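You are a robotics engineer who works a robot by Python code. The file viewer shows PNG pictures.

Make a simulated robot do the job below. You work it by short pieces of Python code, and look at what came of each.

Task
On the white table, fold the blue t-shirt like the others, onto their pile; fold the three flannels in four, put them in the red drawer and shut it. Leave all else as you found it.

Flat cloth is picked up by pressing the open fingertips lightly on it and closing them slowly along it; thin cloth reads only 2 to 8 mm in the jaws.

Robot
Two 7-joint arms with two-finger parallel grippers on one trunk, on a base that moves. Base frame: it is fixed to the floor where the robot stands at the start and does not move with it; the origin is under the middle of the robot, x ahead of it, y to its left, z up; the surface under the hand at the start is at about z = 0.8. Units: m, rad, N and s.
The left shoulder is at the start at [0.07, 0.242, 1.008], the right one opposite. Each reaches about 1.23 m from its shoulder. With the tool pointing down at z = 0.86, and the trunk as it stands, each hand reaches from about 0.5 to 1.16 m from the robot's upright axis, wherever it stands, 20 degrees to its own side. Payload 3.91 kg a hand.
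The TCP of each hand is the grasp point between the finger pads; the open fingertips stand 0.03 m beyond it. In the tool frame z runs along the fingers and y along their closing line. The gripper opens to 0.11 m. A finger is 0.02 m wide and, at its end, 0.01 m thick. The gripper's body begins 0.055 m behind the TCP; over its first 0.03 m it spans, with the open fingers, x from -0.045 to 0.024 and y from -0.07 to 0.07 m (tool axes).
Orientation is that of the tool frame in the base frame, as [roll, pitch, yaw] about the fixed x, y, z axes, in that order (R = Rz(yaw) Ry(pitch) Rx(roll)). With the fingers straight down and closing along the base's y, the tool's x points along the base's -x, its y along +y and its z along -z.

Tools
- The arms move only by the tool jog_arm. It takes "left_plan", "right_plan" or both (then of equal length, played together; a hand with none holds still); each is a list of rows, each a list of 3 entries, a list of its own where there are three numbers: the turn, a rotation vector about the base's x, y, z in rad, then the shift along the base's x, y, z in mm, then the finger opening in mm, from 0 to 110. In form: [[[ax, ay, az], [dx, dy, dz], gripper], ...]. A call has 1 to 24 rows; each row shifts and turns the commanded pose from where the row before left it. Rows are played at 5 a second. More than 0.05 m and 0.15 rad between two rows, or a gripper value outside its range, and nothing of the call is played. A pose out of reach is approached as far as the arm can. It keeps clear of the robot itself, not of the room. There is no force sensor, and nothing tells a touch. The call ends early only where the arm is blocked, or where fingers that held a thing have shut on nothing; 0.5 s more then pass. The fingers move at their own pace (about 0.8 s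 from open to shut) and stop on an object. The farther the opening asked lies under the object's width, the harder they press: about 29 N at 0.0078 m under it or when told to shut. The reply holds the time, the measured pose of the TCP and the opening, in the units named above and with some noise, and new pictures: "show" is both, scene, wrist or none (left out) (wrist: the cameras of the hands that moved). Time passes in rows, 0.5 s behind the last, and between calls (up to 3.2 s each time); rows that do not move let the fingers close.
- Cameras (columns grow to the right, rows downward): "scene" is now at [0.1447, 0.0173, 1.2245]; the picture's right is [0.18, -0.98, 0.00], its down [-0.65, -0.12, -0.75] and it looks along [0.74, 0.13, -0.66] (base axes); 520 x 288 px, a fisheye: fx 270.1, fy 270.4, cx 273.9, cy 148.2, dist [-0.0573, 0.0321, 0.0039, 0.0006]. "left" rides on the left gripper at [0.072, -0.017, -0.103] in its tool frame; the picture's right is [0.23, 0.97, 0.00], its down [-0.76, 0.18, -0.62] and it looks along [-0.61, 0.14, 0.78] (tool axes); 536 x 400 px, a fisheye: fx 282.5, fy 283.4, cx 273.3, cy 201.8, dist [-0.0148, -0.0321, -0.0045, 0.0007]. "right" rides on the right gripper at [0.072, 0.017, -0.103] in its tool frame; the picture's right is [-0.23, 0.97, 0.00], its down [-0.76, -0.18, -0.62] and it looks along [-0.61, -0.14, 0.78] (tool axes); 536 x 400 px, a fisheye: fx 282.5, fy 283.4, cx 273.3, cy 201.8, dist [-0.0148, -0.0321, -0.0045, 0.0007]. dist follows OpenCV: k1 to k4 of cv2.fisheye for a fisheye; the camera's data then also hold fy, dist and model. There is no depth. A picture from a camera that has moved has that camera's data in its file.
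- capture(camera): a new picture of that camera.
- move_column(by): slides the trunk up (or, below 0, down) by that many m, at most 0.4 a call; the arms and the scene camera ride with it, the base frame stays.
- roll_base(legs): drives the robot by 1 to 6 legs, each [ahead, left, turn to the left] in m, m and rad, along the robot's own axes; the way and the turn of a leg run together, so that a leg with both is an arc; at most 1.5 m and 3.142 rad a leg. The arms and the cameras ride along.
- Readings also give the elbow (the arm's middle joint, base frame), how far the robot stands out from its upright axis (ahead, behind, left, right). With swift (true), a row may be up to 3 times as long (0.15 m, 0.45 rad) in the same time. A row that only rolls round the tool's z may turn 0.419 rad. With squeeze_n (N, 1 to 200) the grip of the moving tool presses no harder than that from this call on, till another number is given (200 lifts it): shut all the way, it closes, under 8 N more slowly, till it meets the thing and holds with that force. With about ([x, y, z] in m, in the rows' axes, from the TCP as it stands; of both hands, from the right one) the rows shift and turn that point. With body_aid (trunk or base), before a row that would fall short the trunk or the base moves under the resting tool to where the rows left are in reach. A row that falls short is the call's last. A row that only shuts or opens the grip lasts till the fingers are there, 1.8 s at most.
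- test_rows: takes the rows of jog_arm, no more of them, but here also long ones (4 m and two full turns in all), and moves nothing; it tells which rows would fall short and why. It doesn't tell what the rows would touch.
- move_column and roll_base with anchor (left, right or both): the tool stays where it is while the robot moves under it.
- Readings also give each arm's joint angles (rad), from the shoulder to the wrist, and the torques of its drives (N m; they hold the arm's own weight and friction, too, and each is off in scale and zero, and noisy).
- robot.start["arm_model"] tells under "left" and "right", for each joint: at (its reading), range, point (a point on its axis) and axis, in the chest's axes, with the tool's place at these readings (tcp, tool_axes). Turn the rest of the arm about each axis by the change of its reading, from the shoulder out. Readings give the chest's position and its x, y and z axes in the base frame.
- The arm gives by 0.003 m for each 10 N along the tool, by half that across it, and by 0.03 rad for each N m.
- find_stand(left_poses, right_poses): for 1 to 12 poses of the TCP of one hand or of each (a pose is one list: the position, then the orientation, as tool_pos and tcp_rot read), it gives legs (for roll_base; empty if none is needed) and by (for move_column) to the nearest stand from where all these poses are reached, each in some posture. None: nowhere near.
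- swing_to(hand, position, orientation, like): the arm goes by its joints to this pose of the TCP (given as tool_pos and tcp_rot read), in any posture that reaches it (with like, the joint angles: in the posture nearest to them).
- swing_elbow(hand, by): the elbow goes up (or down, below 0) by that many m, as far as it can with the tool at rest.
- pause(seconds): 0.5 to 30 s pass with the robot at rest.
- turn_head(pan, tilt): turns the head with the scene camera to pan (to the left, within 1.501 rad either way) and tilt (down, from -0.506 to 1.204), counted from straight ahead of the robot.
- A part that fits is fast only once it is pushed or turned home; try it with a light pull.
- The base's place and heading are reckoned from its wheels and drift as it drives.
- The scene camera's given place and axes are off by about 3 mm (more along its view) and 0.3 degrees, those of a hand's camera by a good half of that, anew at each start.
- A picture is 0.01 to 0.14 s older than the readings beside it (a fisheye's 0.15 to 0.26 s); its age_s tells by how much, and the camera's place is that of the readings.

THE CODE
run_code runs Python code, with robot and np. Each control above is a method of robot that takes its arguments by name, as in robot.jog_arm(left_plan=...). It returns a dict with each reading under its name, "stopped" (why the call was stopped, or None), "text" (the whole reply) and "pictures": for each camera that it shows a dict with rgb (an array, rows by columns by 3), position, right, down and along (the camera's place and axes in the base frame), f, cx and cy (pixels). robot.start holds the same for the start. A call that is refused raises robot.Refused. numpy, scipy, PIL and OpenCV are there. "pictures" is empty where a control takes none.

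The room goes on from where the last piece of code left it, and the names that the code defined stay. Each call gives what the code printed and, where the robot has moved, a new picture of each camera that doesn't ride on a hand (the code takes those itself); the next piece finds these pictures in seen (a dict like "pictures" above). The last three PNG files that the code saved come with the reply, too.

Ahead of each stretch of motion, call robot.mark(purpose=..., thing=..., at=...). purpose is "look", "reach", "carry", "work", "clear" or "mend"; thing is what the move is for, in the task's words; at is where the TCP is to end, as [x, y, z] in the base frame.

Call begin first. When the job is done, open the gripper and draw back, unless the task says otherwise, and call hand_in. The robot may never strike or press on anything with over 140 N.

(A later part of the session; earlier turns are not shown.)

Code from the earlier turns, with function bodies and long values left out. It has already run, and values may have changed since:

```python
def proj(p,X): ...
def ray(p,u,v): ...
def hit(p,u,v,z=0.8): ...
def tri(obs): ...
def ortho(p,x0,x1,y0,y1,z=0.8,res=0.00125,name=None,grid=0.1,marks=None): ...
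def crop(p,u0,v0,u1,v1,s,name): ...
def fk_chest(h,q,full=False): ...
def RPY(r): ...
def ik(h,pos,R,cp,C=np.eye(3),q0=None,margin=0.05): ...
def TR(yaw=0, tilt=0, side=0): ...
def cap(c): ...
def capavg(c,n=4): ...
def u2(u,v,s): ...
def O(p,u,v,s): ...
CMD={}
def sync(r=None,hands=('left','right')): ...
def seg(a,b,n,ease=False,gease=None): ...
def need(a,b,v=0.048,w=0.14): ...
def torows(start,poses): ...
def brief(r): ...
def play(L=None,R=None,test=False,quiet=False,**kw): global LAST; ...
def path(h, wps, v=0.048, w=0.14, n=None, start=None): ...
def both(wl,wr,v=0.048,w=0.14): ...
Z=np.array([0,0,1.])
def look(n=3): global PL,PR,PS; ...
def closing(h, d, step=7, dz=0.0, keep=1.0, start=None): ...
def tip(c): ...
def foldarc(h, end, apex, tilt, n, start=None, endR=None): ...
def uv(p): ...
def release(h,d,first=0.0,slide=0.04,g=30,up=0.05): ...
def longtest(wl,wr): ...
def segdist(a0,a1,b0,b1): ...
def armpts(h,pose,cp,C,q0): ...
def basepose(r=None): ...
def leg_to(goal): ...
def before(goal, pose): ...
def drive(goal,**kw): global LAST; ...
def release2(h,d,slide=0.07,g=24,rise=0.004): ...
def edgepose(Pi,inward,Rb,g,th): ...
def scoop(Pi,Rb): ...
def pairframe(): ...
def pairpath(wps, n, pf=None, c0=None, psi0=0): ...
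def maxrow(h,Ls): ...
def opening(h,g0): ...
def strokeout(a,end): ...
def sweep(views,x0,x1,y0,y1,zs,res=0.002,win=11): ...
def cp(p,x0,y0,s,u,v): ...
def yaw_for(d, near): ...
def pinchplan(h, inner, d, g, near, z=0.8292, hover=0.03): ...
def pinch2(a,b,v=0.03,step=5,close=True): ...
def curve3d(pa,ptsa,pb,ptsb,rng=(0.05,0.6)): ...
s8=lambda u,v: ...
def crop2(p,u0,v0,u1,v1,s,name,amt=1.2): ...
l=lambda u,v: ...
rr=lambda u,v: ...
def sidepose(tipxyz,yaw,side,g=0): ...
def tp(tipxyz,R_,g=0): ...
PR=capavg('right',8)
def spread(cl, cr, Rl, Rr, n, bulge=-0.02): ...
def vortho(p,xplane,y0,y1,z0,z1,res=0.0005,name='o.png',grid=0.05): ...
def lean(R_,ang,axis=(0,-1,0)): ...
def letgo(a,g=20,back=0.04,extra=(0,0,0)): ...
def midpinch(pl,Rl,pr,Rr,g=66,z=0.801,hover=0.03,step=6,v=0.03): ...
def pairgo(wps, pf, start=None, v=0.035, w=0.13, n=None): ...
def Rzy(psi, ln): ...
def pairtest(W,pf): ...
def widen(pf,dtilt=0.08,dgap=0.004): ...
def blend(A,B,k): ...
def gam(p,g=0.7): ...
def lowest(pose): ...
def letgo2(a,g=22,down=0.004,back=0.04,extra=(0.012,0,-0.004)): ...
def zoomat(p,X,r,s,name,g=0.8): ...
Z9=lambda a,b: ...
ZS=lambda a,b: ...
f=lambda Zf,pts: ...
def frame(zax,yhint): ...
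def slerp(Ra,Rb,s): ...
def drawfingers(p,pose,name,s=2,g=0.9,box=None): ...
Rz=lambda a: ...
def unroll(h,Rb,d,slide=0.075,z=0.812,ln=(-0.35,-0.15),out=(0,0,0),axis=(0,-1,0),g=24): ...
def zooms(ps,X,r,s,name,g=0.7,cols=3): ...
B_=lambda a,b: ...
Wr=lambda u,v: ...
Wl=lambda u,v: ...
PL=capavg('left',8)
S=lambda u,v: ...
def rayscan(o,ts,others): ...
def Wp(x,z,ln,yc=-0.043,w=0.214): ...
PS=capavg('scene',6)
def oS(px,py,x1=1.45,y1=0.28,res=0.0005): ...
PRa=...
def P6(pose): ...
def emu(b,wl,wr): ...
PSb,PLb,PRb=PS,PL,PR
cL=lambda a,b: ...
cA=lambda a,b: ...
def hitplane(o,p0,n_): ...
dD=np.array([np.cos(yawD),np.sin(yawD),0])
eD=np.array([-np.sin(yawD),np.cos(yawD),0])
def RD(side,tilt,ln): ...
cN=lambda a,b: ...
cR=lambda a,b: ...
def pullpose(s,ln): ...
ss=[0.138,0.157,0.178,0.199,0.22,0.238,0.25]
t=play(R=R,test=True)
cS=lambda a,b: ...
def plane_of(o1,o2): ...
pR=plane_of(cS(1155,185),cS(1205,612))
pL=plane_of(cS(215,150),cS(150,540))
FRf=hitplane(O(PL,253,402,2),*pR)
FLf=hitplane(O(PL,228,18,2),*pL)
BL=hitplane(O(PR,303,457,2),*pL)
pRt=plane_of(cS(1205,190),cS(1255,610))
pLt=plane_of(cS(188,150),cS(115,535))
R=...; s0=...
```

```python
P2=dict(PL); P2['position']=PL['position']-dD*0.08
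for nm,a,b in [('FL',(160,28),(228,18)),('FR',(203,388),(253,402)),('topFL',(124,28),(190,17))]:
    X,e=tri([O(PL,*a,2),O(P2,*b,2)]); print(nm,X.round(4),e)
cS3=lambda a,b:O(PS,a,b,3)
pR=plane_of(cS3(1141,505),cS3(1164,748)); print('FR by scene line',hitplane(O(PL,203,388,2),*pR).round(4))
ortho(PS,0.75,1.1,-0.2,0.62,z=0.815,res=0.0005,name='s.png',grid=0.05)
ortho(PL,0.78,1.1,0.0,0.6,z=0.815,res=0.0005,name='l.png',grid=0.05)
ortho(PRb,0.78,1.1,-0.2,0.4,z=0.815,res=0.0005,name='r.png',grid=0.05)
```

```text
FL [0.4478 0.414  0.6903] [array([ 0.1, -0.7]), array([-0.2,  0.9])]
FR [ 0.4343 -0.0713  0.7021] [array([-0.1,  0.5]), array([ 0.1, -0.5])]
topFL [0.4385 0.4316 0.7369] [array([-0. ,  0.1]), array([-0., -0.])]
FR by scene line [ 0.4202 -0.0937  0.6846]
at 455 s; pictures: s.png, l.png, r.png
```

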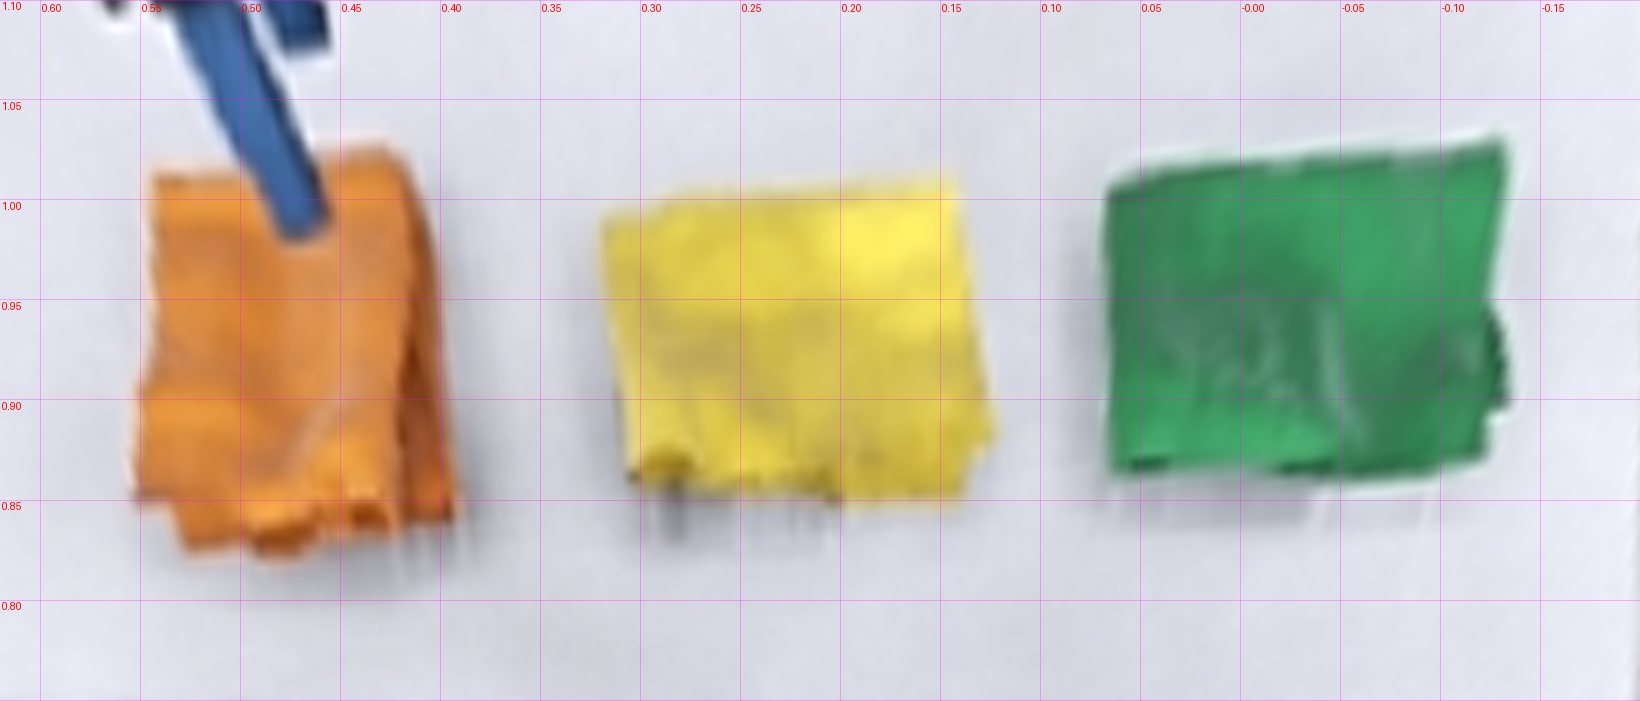

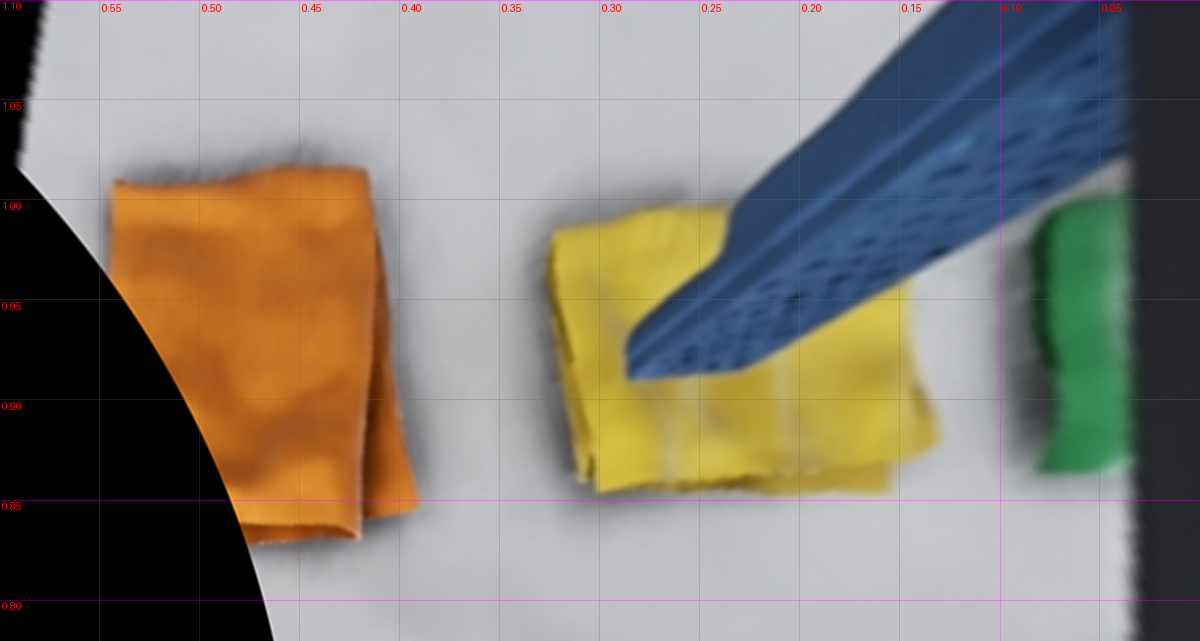

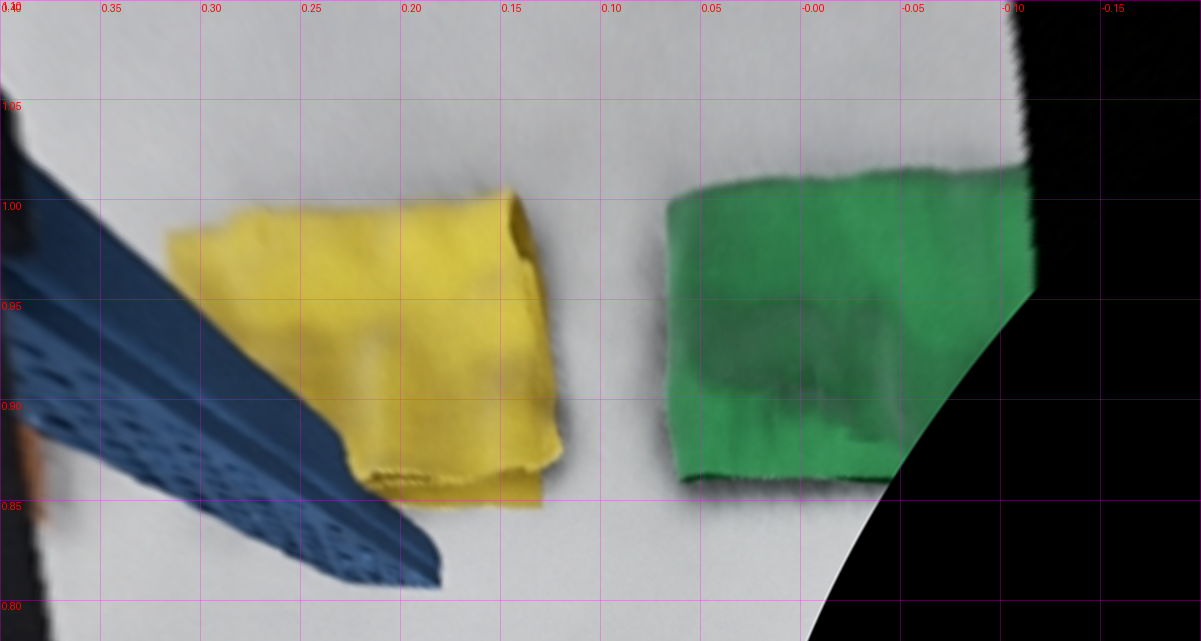

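```python
print(hit(*O(PRa,590,170,2),z=0.812).round(4),hit(*O(PRa,535,5,2),z=0.812).round(4))
RlP=RD(-1,0.17,0); RrP=RD(1,0.17,0)
tgt=tp([0.985,0.06,0.94],RlP,56)
robot.mark(purpose='reach',thing='folded green flannel',at=list(map(float,tgt[0])))
try:
    r=robot.swing_to(hand='left',position=P6(tgt)[:3],orientation=P6(tgt)[3:],like=[1.35,0.1,-1.6,0.9,1.9,-1.3,-0.9]); LAST=r; print(r['text'])
    CMD['left']=tgt
except robot.Refused as e: print('refused',e)
```

```text
[1.0004 0.0628 0.812 ] [ 1.0046 -0.0308  0.812 ]
clock: 462.0
left_tool_pos: [0.9851, 0.0656, 0.9698]
left_tcp_rot: [3.142, 0.166, 1.536]
left_gripper_width: 0.056
left_joint angles: [1.464, 0.093, -1.681, 1.072, 1.623, -1.272, -0.609]
left_joint torques: [54.4, -0.69, 17.15, 2.13, 0.71, -0.03, 0.01]
left_elbow: [0.685, 0.5, 1.245]
right_tool_pos: [0.369, 0.1578, 0.7479]
right_tcp_rot: [-2.635, -0.003, -1.601]
right_gripper_width: 0.0098
right_joint angles: [0.635, 0.737, -1.892, 2.421, -0.098, -1.686, 0.223]
right_joint torques: [16.0, 11.74, 0.61, 13.51, 1.73, 0.5, 0.06]
right_elbow: [0.364, -0.326, 0.958]
trunk travel left (down, up): [-0.753, 0.187]
robot x, y, heading: [0.0707, 0.2632, -0.03]
stands out: [0.98, 0.27, 0.34, 0.67]
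chest position: [0.0812, 0.2591, 1.3062]
chest axes: [[0.9995, -0.0303, -0.009], [0.0303, 0.9995, 0.0023], [0.0089, -0.0026, 1.0]]
head pan, tilt: [0.099, 0.899]
at 462 s; pictures: scene
```

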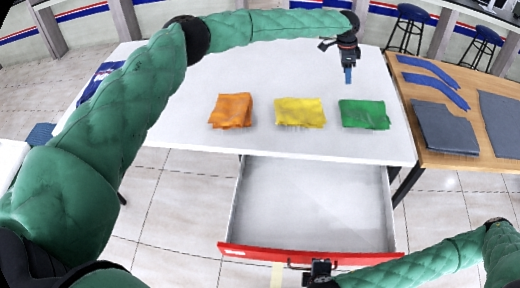

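```python
a=CMD['right']; a0=[a[0]+dD*0.0025+Z*0.002,a[1],0]
Rr_=[[a0[0],a0[1],12],[a0[0]-a0[1][:,2]*0.001,a0[1],24],[a0[0]-a0[1][:,2]*0.008,a0[1],24],[a0[0]-a0[1][:,2]*0.025,a0[1],24]]
def edgeplan(E,Rb,g0=46,out=0.004,zi=0.8075,dz=0.0045,inward=(-1,0,0)):
    inward=np.array(inward,float); Pi=np.array([E[0],E[1],zi])+inward*(g0/1000-out)
    f_=lambda g,up=0:(lambda p:[p[0]+Z*up,p[1],g])(edgepose(Pi,inward,Rb,max(g,13),np.arcsin(dz*1000/max(g,13))))
    return f_
EL=edgeplan([1.002,0.03],RlP); ER=edgeplan([1.006,-0.082],RrP)
wr=[tp([0.36,0.15,0.84],RD(1,0.05,0.4),30),tp([0.62,0.02,0.90],RD(1,0.1,0.2),40),tp([0.9,-0.075,0.89],RD(1,0.17,0),46),ER(46,0.05)]
R=Rr_+path('right',wr,start=Rr_[-1],v=0.047)
L=[CMD['left']]*(len(R)-9)+seg(CMD['left'],EL(46,0.05),9,ease=True)
print(len(R),maxrow('right',R))
ok=longtest([L[-1]],[Rr_[-1]]+wr)
```

```text
24 (np.float64(44.5), np.float64(0.04))
Traceback (most recent call last):
  File "code214", line 12, in <module>
    ok=longtest([L[-1]],[Rr_[-1]]+wr)
  File "code23", line 7, in longtest
    r=robot.test_rows(**a); print(r['text']); return r
Refused: give rows for one hand, or as many for the one as for the other
at 462 s; pictures: none, as the robot has not moved
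```

```python
t=play(L,R,test=True)
if 'every row' in t['text']:
    robot.mark(purpose='reach',thing='folded green flannel',at=list(map(float,ER(46)[0])))
    play(L,R); look(3)
    drawfingers(PL,EL(46),'l.png',s=2,g=0.8); drawfingers(PR,ER(46),'r.png',s=2,g=0.8)
```

```text
right hand would fall short: row 5, 6, 7, 8 (row 5: joint 4 at its end (1 is at the shoulder); short by 0.007 m and 0.0 rad; another posture of the arm reaches the last pose; with body_aid the robot looks for a place from which the rows are in reach)
at 462 s; pictures: scene
```

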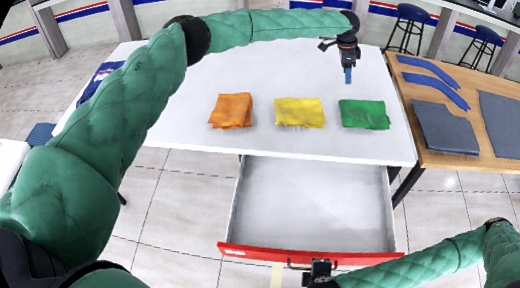

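```python
b_=tip(a0)
Rr_=[[a0[0],a0[1],12],[a0[0]-a0[1][:,2]*0.001,a0[1],24],tp(b_+[-0.005,0.003,0.008],RD(1,-0.02,0.45),24),tp(b_+[-0.012,0.008,0.024],RD(1,-0.07,0.33),24),tp(b_+[-0.017,0.014,0.042],RD(1,-0.1,0.2),24),tp(b_+[-0.018,0.02,0.062],RD(1,-0.1,0.07),24),tp(b_+[-0.008,0.022,0.081],RD(1,-0.08,-0.02),25)]
print([tip(p).round(3) for p in Rr_])
wr=[tp([0.46,0.15,0.83],RD(1,0.0,-0.03),30),tp([0.68,0.02,0.885],RD(1,0.1,0.0),40),tp([0.9,-0.07,0.885],RD(1,0.17,0),46),ER(46,0.05)]
R=Rr_+path('right',wr,start=Rr_[-1],n=17)
L=[CMD['left']]*(len(R)-9)+seg(CMD['left'],EL(46,0.05),9,ease=True)
print(len(R),maxrow('right',R))
t=play(L,R,test=True)
if 'every row' in t['text'] and maxrow('right',R)[0]<50:
    robot.mark(purpose='reach',thing='folded green flannel',at=list(map(float,ER(46)[0])))
    play(L,R); look(3)
    drawfingers(PL,EL(46),'l.png',s=2,g=0.8); drawfingers(PR,ER(46),'r.png',s=2,g=0.8)
```

```text
[array([0.384, 0.159, 0.72 ]), array([0.383, 0.159, 0.721]), array([0.379, 0.162, 0.728]), array([0.372, 0.167, 0.744]), array([0.367, 0.173, 0.762]), array([0.366, 0.179, 0.782]), array([0.376, 0.181, 0.801])]
24 (np.float64(44.9), np.float64(0.133))
every row is in reach
left [0.9859, 0.0354, 0.8846] err mm [-0.1  0.3 -0.1] rad [-0.003 -0.002 -0.004] grip 0.0472 q [1.361, -0.016, -1.679, 0.867, 1.662, -1.272, -0.716] tau [54.62, -1.11, 15.23, 2.81, 0.7, -0.21, 0.01] elb [0.673, 0.442, 1.193]
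right [0.9903, -0.0874, 0.8827] err mm [ 0.7 -0.3 -2. ] rad [ 0.005 -0.004  0.001] grip 0.0468 q [1.112, 0.663, -1.19, 1.199, 1.395, -1.513, -1.093] tau [56.63, 10.52, 16.11, 8.4, 0.27, -0.47, -0.12] elb [0.53, -0.3, 1.122]
t 468.0 stopped None chest [0.0854, 0.2575, 1.3076]
at 468 s; pictures: scene, s.png, l.png, r.png
```

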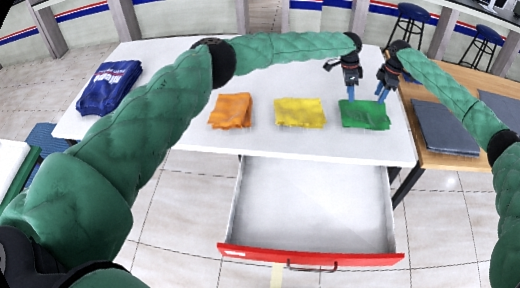

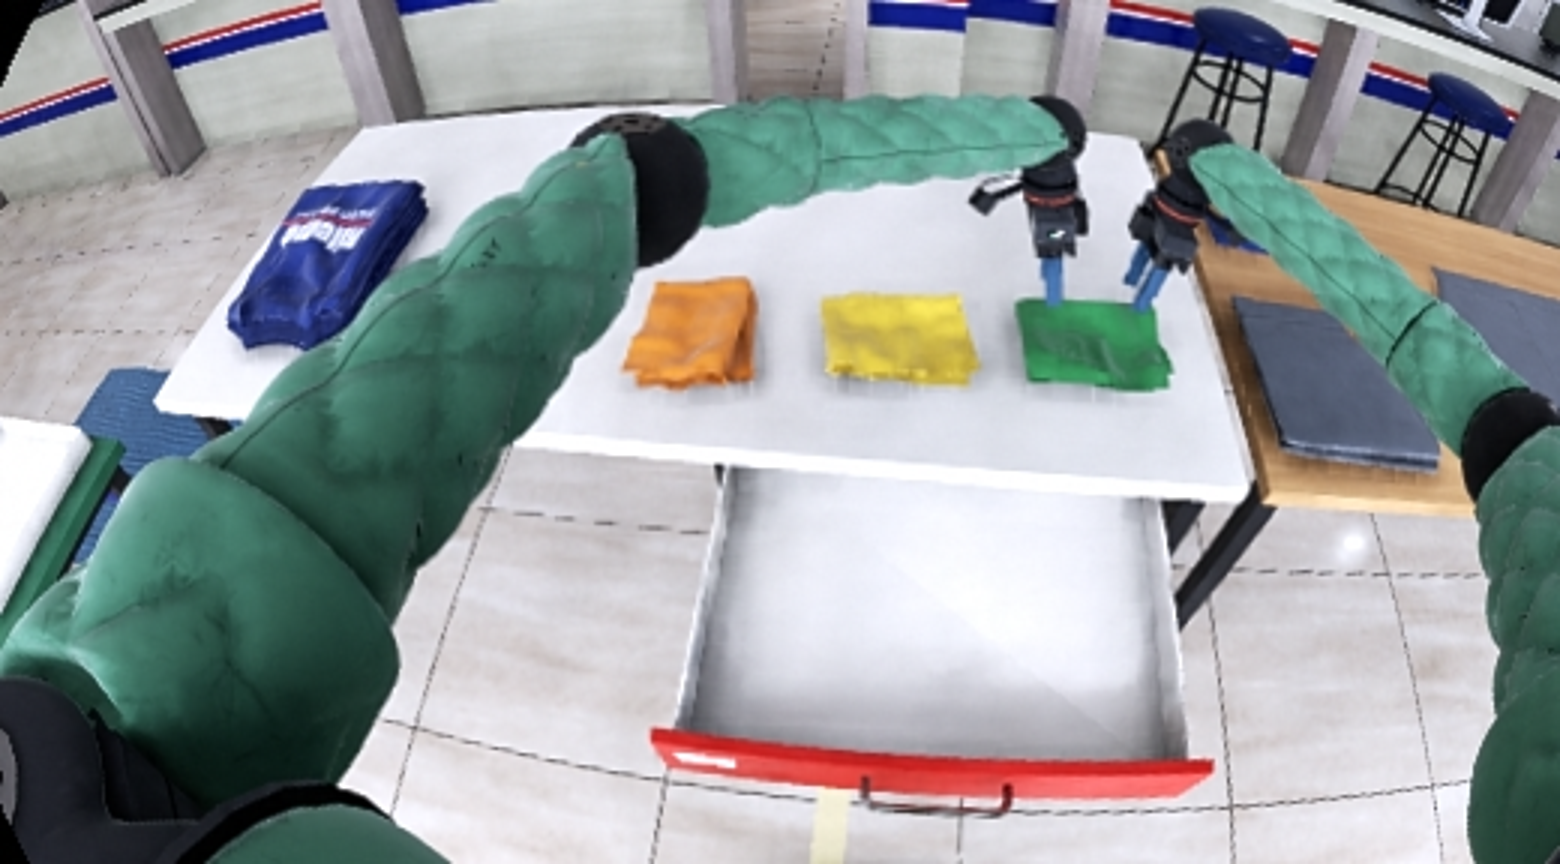

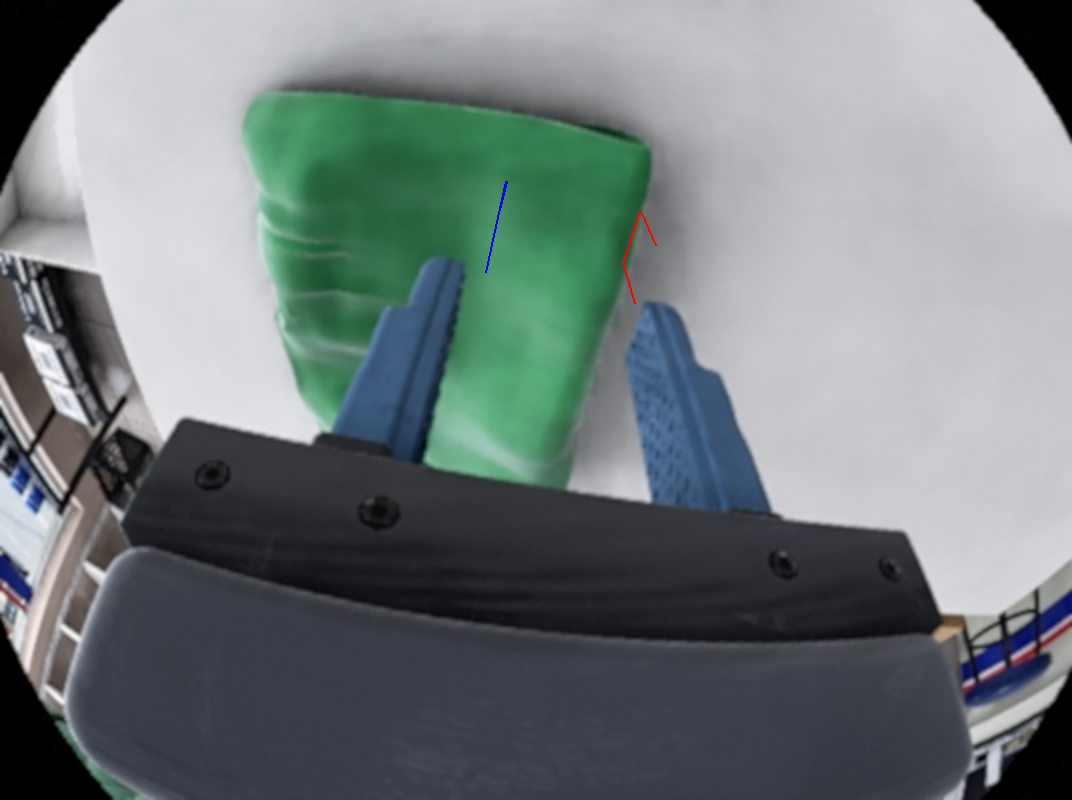

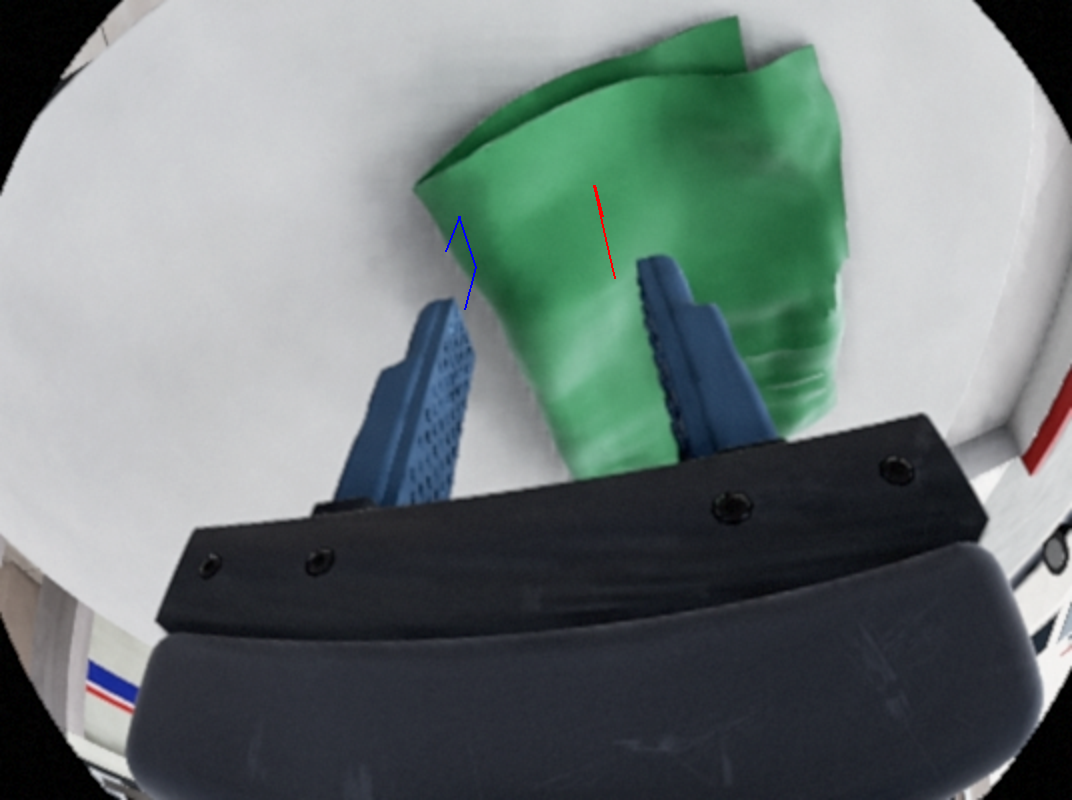

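```python
eL=[hit(*O(PL,u,v,2),z=0.811) for u,v in [(651,160),(640,215),(618,290),(590,385)]]; eR=[hit(*O(PR,u,v,2),z=0.816) for u,v in [(415,187),(450,245),(490,305),(530,385)]]
print(np.round(eL,4),np.round(eR,4))
xl=np.interp(0.03,[p[1] for p in eL][::-1],[p[0] for p in eL][::-1]); xr=np.interp(-0.082,[p[1] for p in eR],[p[0] for p in eR]); print(xl,xr)
EL=edgeplan([xl,0.03],RlP,g0=48,out=0.005); ER=edgeplan([xr,-0.082],RrP,g0=48,out=0.005,zi=0.809)
def edgerows(h,E,g0,hover=0.05):
    rows=seg(CMD[h],E(g0,0.016),2)+[E(g0,0.005),E(g0,0.0005),E(g0)]
    for g in list(np.arange(g0-5,12,-5))+[12]: rows.append(E(g))
    for d in (0.0003,0.0006,0.0009): p=E(12); rows.append([p[0]+Z*d,p[1],0])
    return rows
L=edgerows('left',EL,48); R=edgerows('right',ER,48)
print(len(L),maxrow('left',L),lowest(L[4]),lowest(L[-1]),lowest(R[-1]))
t=play(L,R,test=True)
if 'every row' in t['text']:
    play(L,R); look(3); zoomat(PS,[0.97,-0.03,0.82],40,10,'s.png')
```

```text
[[ 1.0028  0.0623  0.811 ]
 [ 1.0048  0.0427  0.811 ]
 [ 1.0058  0.0117  0.811 ]
 [ 1.0075 -0.0371  0.811 ]] [[ 1.0158 -0.1143  0.816 ]
 [ 1.0132 -0.0912  0.816 ]
 [ 1.009  -0.0638  0.816 ]
 [ 1.007  -0.0213  0.816 ]]
1.005212932759232 1.0117839715845136
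16 (np.float64(17.1), np.float64(0.101)) (np.float64(0.8779), np.float64(0.8003)) (np.float64(0.8563), np.float64(0.801)) (np.float64(0.8587), np.float64(0.8027))
every row is in reach
left [0.9792, 0.0356, 0.8352] err mm [0.5 0.5 1.4] rad [ 0.002  0.011 -0.002] grip 0.0048 q [1.274, -0.178, -1.613, 0.471, 1.787, -1.489, -0.935] tau [50.26, -5.47, 7.42, 3.1, 0.71, -0.22, -0.06] elb [0.645, 0.355, 1.153]
right [0.9861, -0.0875, 0.8343] err mm [ 1.1 -0.4 -1.2] rad [0.003 0.005 0.004] grip 0.0048 q [1.121, 0.541, -1.232, 0.942, 1.477, -1.689, -1.18] tau [57.57, 7.59, 12.62, 7.29, 0.11, -0.25, -0.15] elb [0.563, -0.244, 1.11]
t 477.8 stopped None chest [0.0843, 0.2576, 1.3075]
s.png 322 67 10
at 478 s; pictures: scene, l.png, r.png, s.png
```

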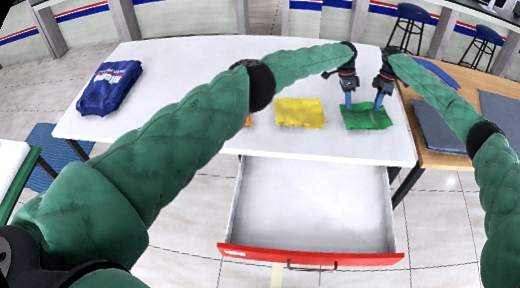

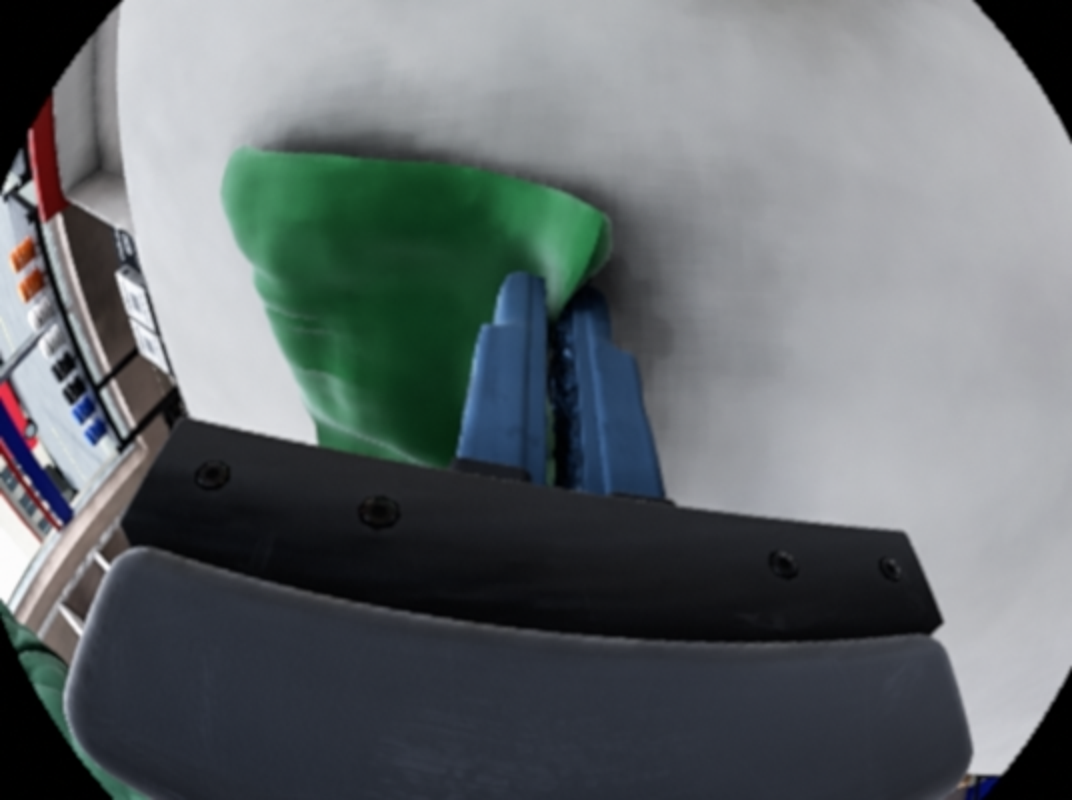

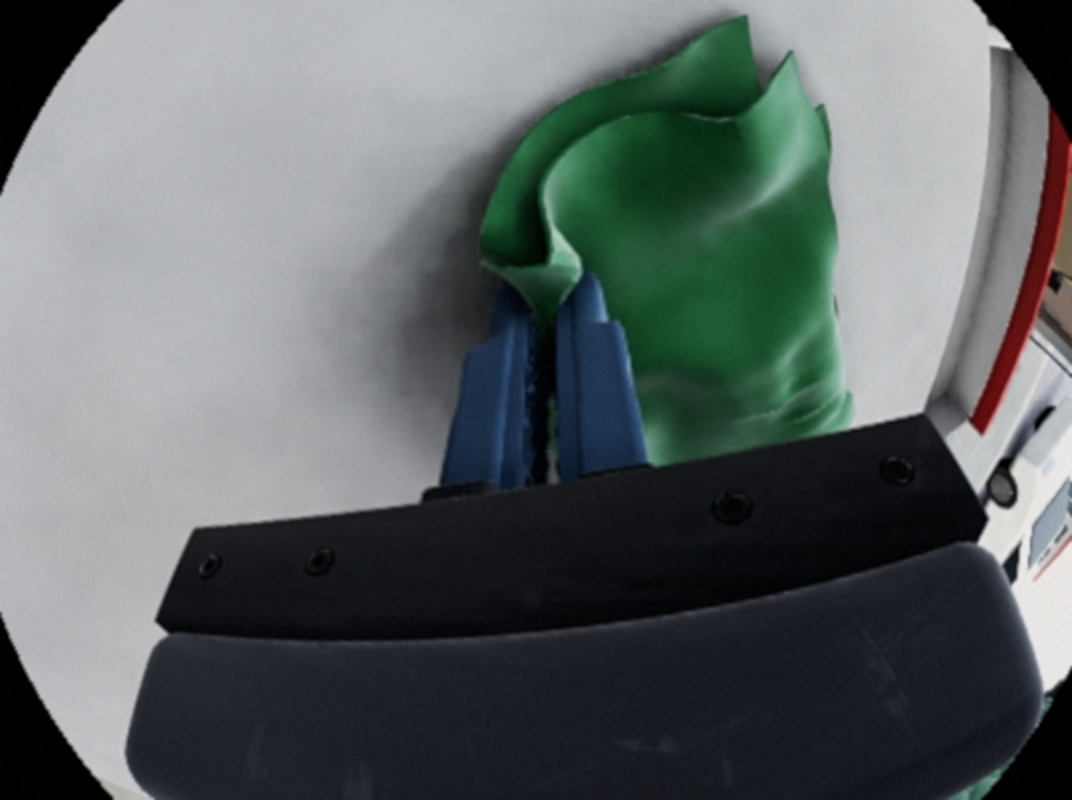

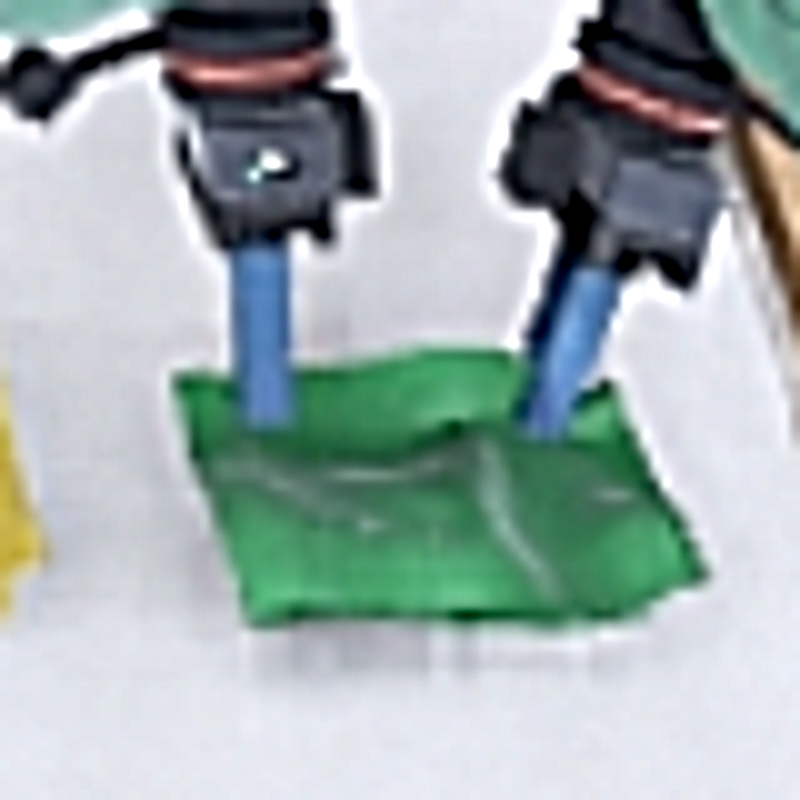

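```python
PF=pairframe(); PF2=widen(PF,dtilt=0.03,dgap=0.005); cen=PF[0]; print(cen)
yG=0.035
W1=[(cen+[-0.02,0,0.09],Rzy(0,0.0)),(cen+[-0.08,0.005,0.155],Rzy(0,0.05)),([0.72,0.01,0.96],Rzy(0,0.2)),([0.50,yG+0.005,0.885],Rzy(0.02,0.5))]
L1,R1,e1=pairgo(W1,PF,v=0.038); L2,R2,e2=pairgo(W1,PF2,v=0.038)
L=blend(L1,L2,4); R=blend(R1,R2,4)
print(len(L),maxrow('left',L),maxrow('right',R))
W2=[([0.475,yG,0.80],Rzy(0.02,0.5)),([0.51,yG,0.75],Rzy(0.02,0.45)),([0.56,yG,0.713],Rzy(0.02,0.35))]
pairtest(W1+W2,PF2)
t=play(L,R,test=True)
if 'every row' in t['text']:
    robot.mark(purpose='carry',thing='folded green flannel into the red drawer',at=[0.58,-0.02,0.735])
    play(L,R)
```

```text
[ 0.97159661 -0.026       0.8069    ]
18 (np.float64(35.9), np.float64(0.046)) (np.float64(35.9), np.float64(0.046))
every row is in reach
every row is in reach
left [0.5174, 0.1047, 0.9069] err mm [-0.4  0.2  1.1] rad [-0.002 -0.003  0.004] grip 0.0036 q [1.147, 0.36, -1.642, 1.883, 1.981, -1.293, -0.079] tau [39.39, 2.56, 16.11, 8.19, 1.48, -1.01, 0.0] elb [0.624, 0.644, 1.091]
right [0.5262, -0.0238, 0.9032] err mm [-0.4  0.3  0.4] rad [0.004 0.001 0.001] grip 0.0048 q [0.885, 1.058, -1.323, 2.063, 1.922, -1.726, -0.511] tau [35.76, 20.15, 13.57, 7.97, 0.66, -1.36, -0.08] elb [0.354, -0.443, 1.127]
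t 481.8 stopped None chest [0.0802, 0.2585, 1.3064]
at 482 s; pictures: scene
```

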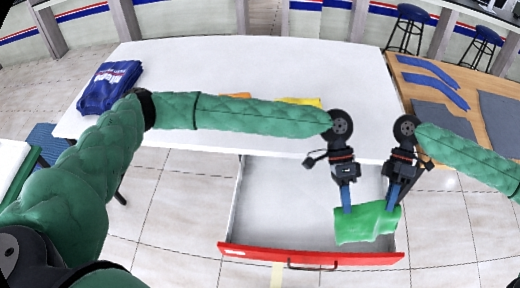

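```python
look(3)
zoomat(PS,[0.5,0.04,0.82],65,7,'s.png')
```

```text
s.png 295 156 7
at 483 s; pictures: l.png, r.png, s.png
```

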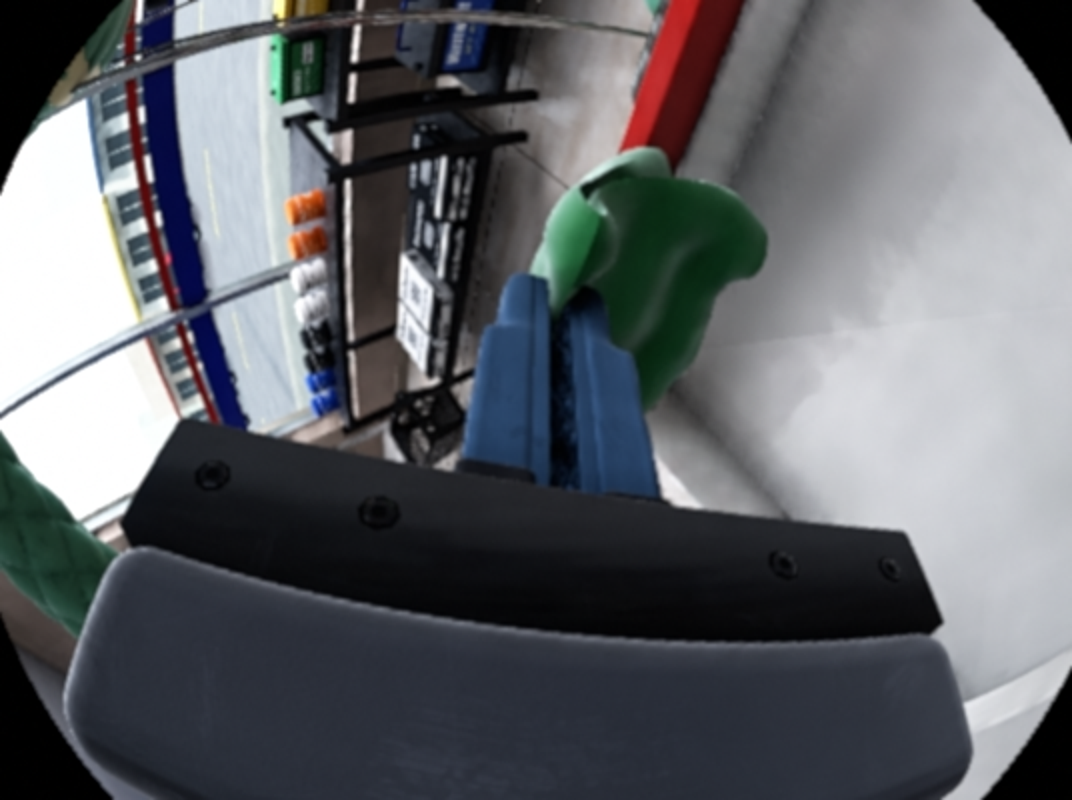

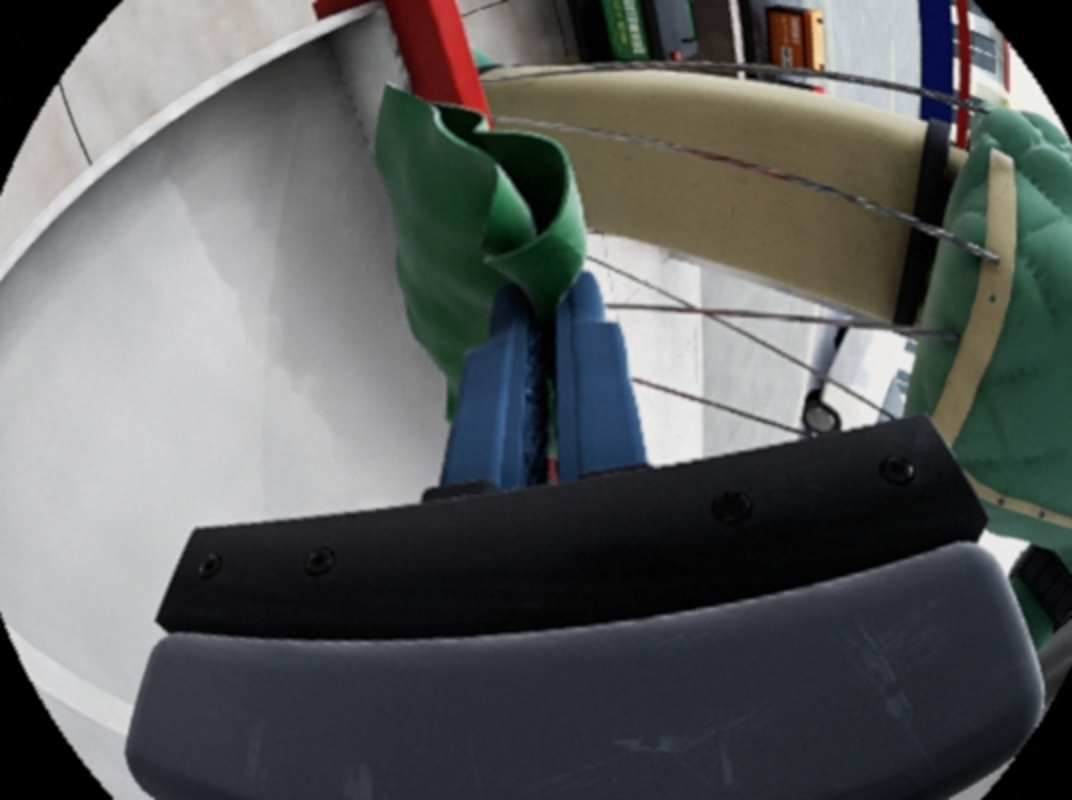

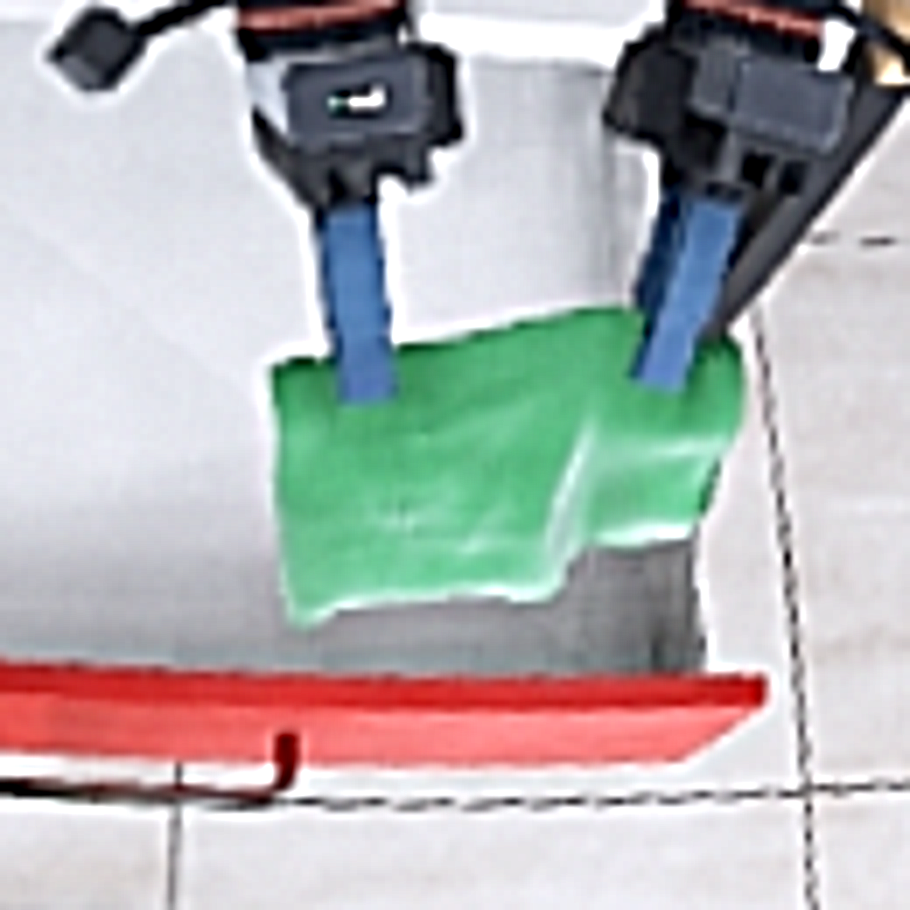

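```python
def tabclear(p):
    P_,R_,g=p; pts=np.array([[x,y,z] for x in (-0.045,0.024) for y in (-0.07,0.07) for z in np.linspace(-0.055,-0.105,6)]+[[0.045*np.cos(a),0.045*np.sin(a),z] for a in np.linspace(0,6.28,12) for z in np.linspace(-0.105,-0.22,8)]+[[x,y,z] for x in (0.06,0.1) for y in (-0.04,0.04) for z in (-0.09,-0.125)]+[[x,s*(g/2000+t),z] for x in (-0.01,0.01) for s in (-1,1) for z,t in [(0.03,0.01),(0.0,0.02),(-0.03,0.022)]])
    W=P_+pts@R_.T; u=(W-np.array([0.743,0.16,0]))@dD; v=(W-np.array([0.743,0.16,0]))@eD+0.16
    def boxd(u0,u1,z0,z1,v0=-9,v1=9):
        d=np.stack([np.maximum(u0-u,u-u1),np.maximum(z0-W[:,2],W[:,2]-z1),np.maximum(v0-v,v-v1)],1); return (np.linalg.norm(np.maximum(d,0),axis=1)+np.minimum(d.max(1),0)).min()
    return np.array([boxd(0,1,0.775,0.80),boxd(-0.338,-0.318,0.665,0.776,-0.13,0.44),min(boxd(-0.32,0.1,0.68,0.738,-0.115,-0.097),boxd(-0.32,0.1,0.68,0.738,0.41,0.43)),W[:,2].min()-0.69])
def clr(*Ls): return np.min([tabclear(p) for L_ in Ls for p in L_],0).round(3)
yG=0.03
W2=[([0.474,yG,0.83],Rzy(0.02,0.5)),([0.478,yG,0.80],Rzy(0.02,0.5)),([0.52,yG,0.765],Rzy(0.02,0.48)),([0.56,yG,0.733],Rzy(0.02,0.38)),([0.585,yG,0.714],Rzy(0.02,0.27))]
L,R,e3=pairgo(W2,PF2,start=e2,v=0.027)
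print(len(L),maxrow('left',L),clr(L,R))
t=play(L,R,test=True)
if 'every row' in t['text'] and clr(L,R).min()>0.005:
    play(L,R); look(3); zoomat(PS,[0.53,0.03,0.7],55,8,'s.png')
```

```text
10 (np.float64(24.8), np.float64(0.067)) [0.008 0.057 0.026 0.016]
every row is in reach
left [0.5974, 0.0944, 0.7396] err mm [-0.2 -0.1  1.3] rad [-0.002  0.003  0.006] grip 0.0034 q [1.073, 0.284, -1.744, 1.597, 1.747, -1.21, -0.293] tau [40.0, 1.89, 15.38, 8.06, 1.03, -0.83, 0.05] elb [0.612, 0.605, 1.049]
right [0.6061, -0.0338, 0.7372] err mm [-0.8  0.3 -0.2] rad [-0.     0.006  0.003] grip 0.0046 q [0.806, 0.93, -1.377, 1.78, 1.62, -1.541, -0.749] tau [37.57, 19.78, 15.4, 8.49, 0.45, -0.99, -0.27] elb [0.379, -0.402, 1.069]
t 485.3 stopped None chest [0.0816, 0.2584, 1.307]
s.png 297 171 8
at 485 s; pictures: scene, l.png, r.png, s.png
```

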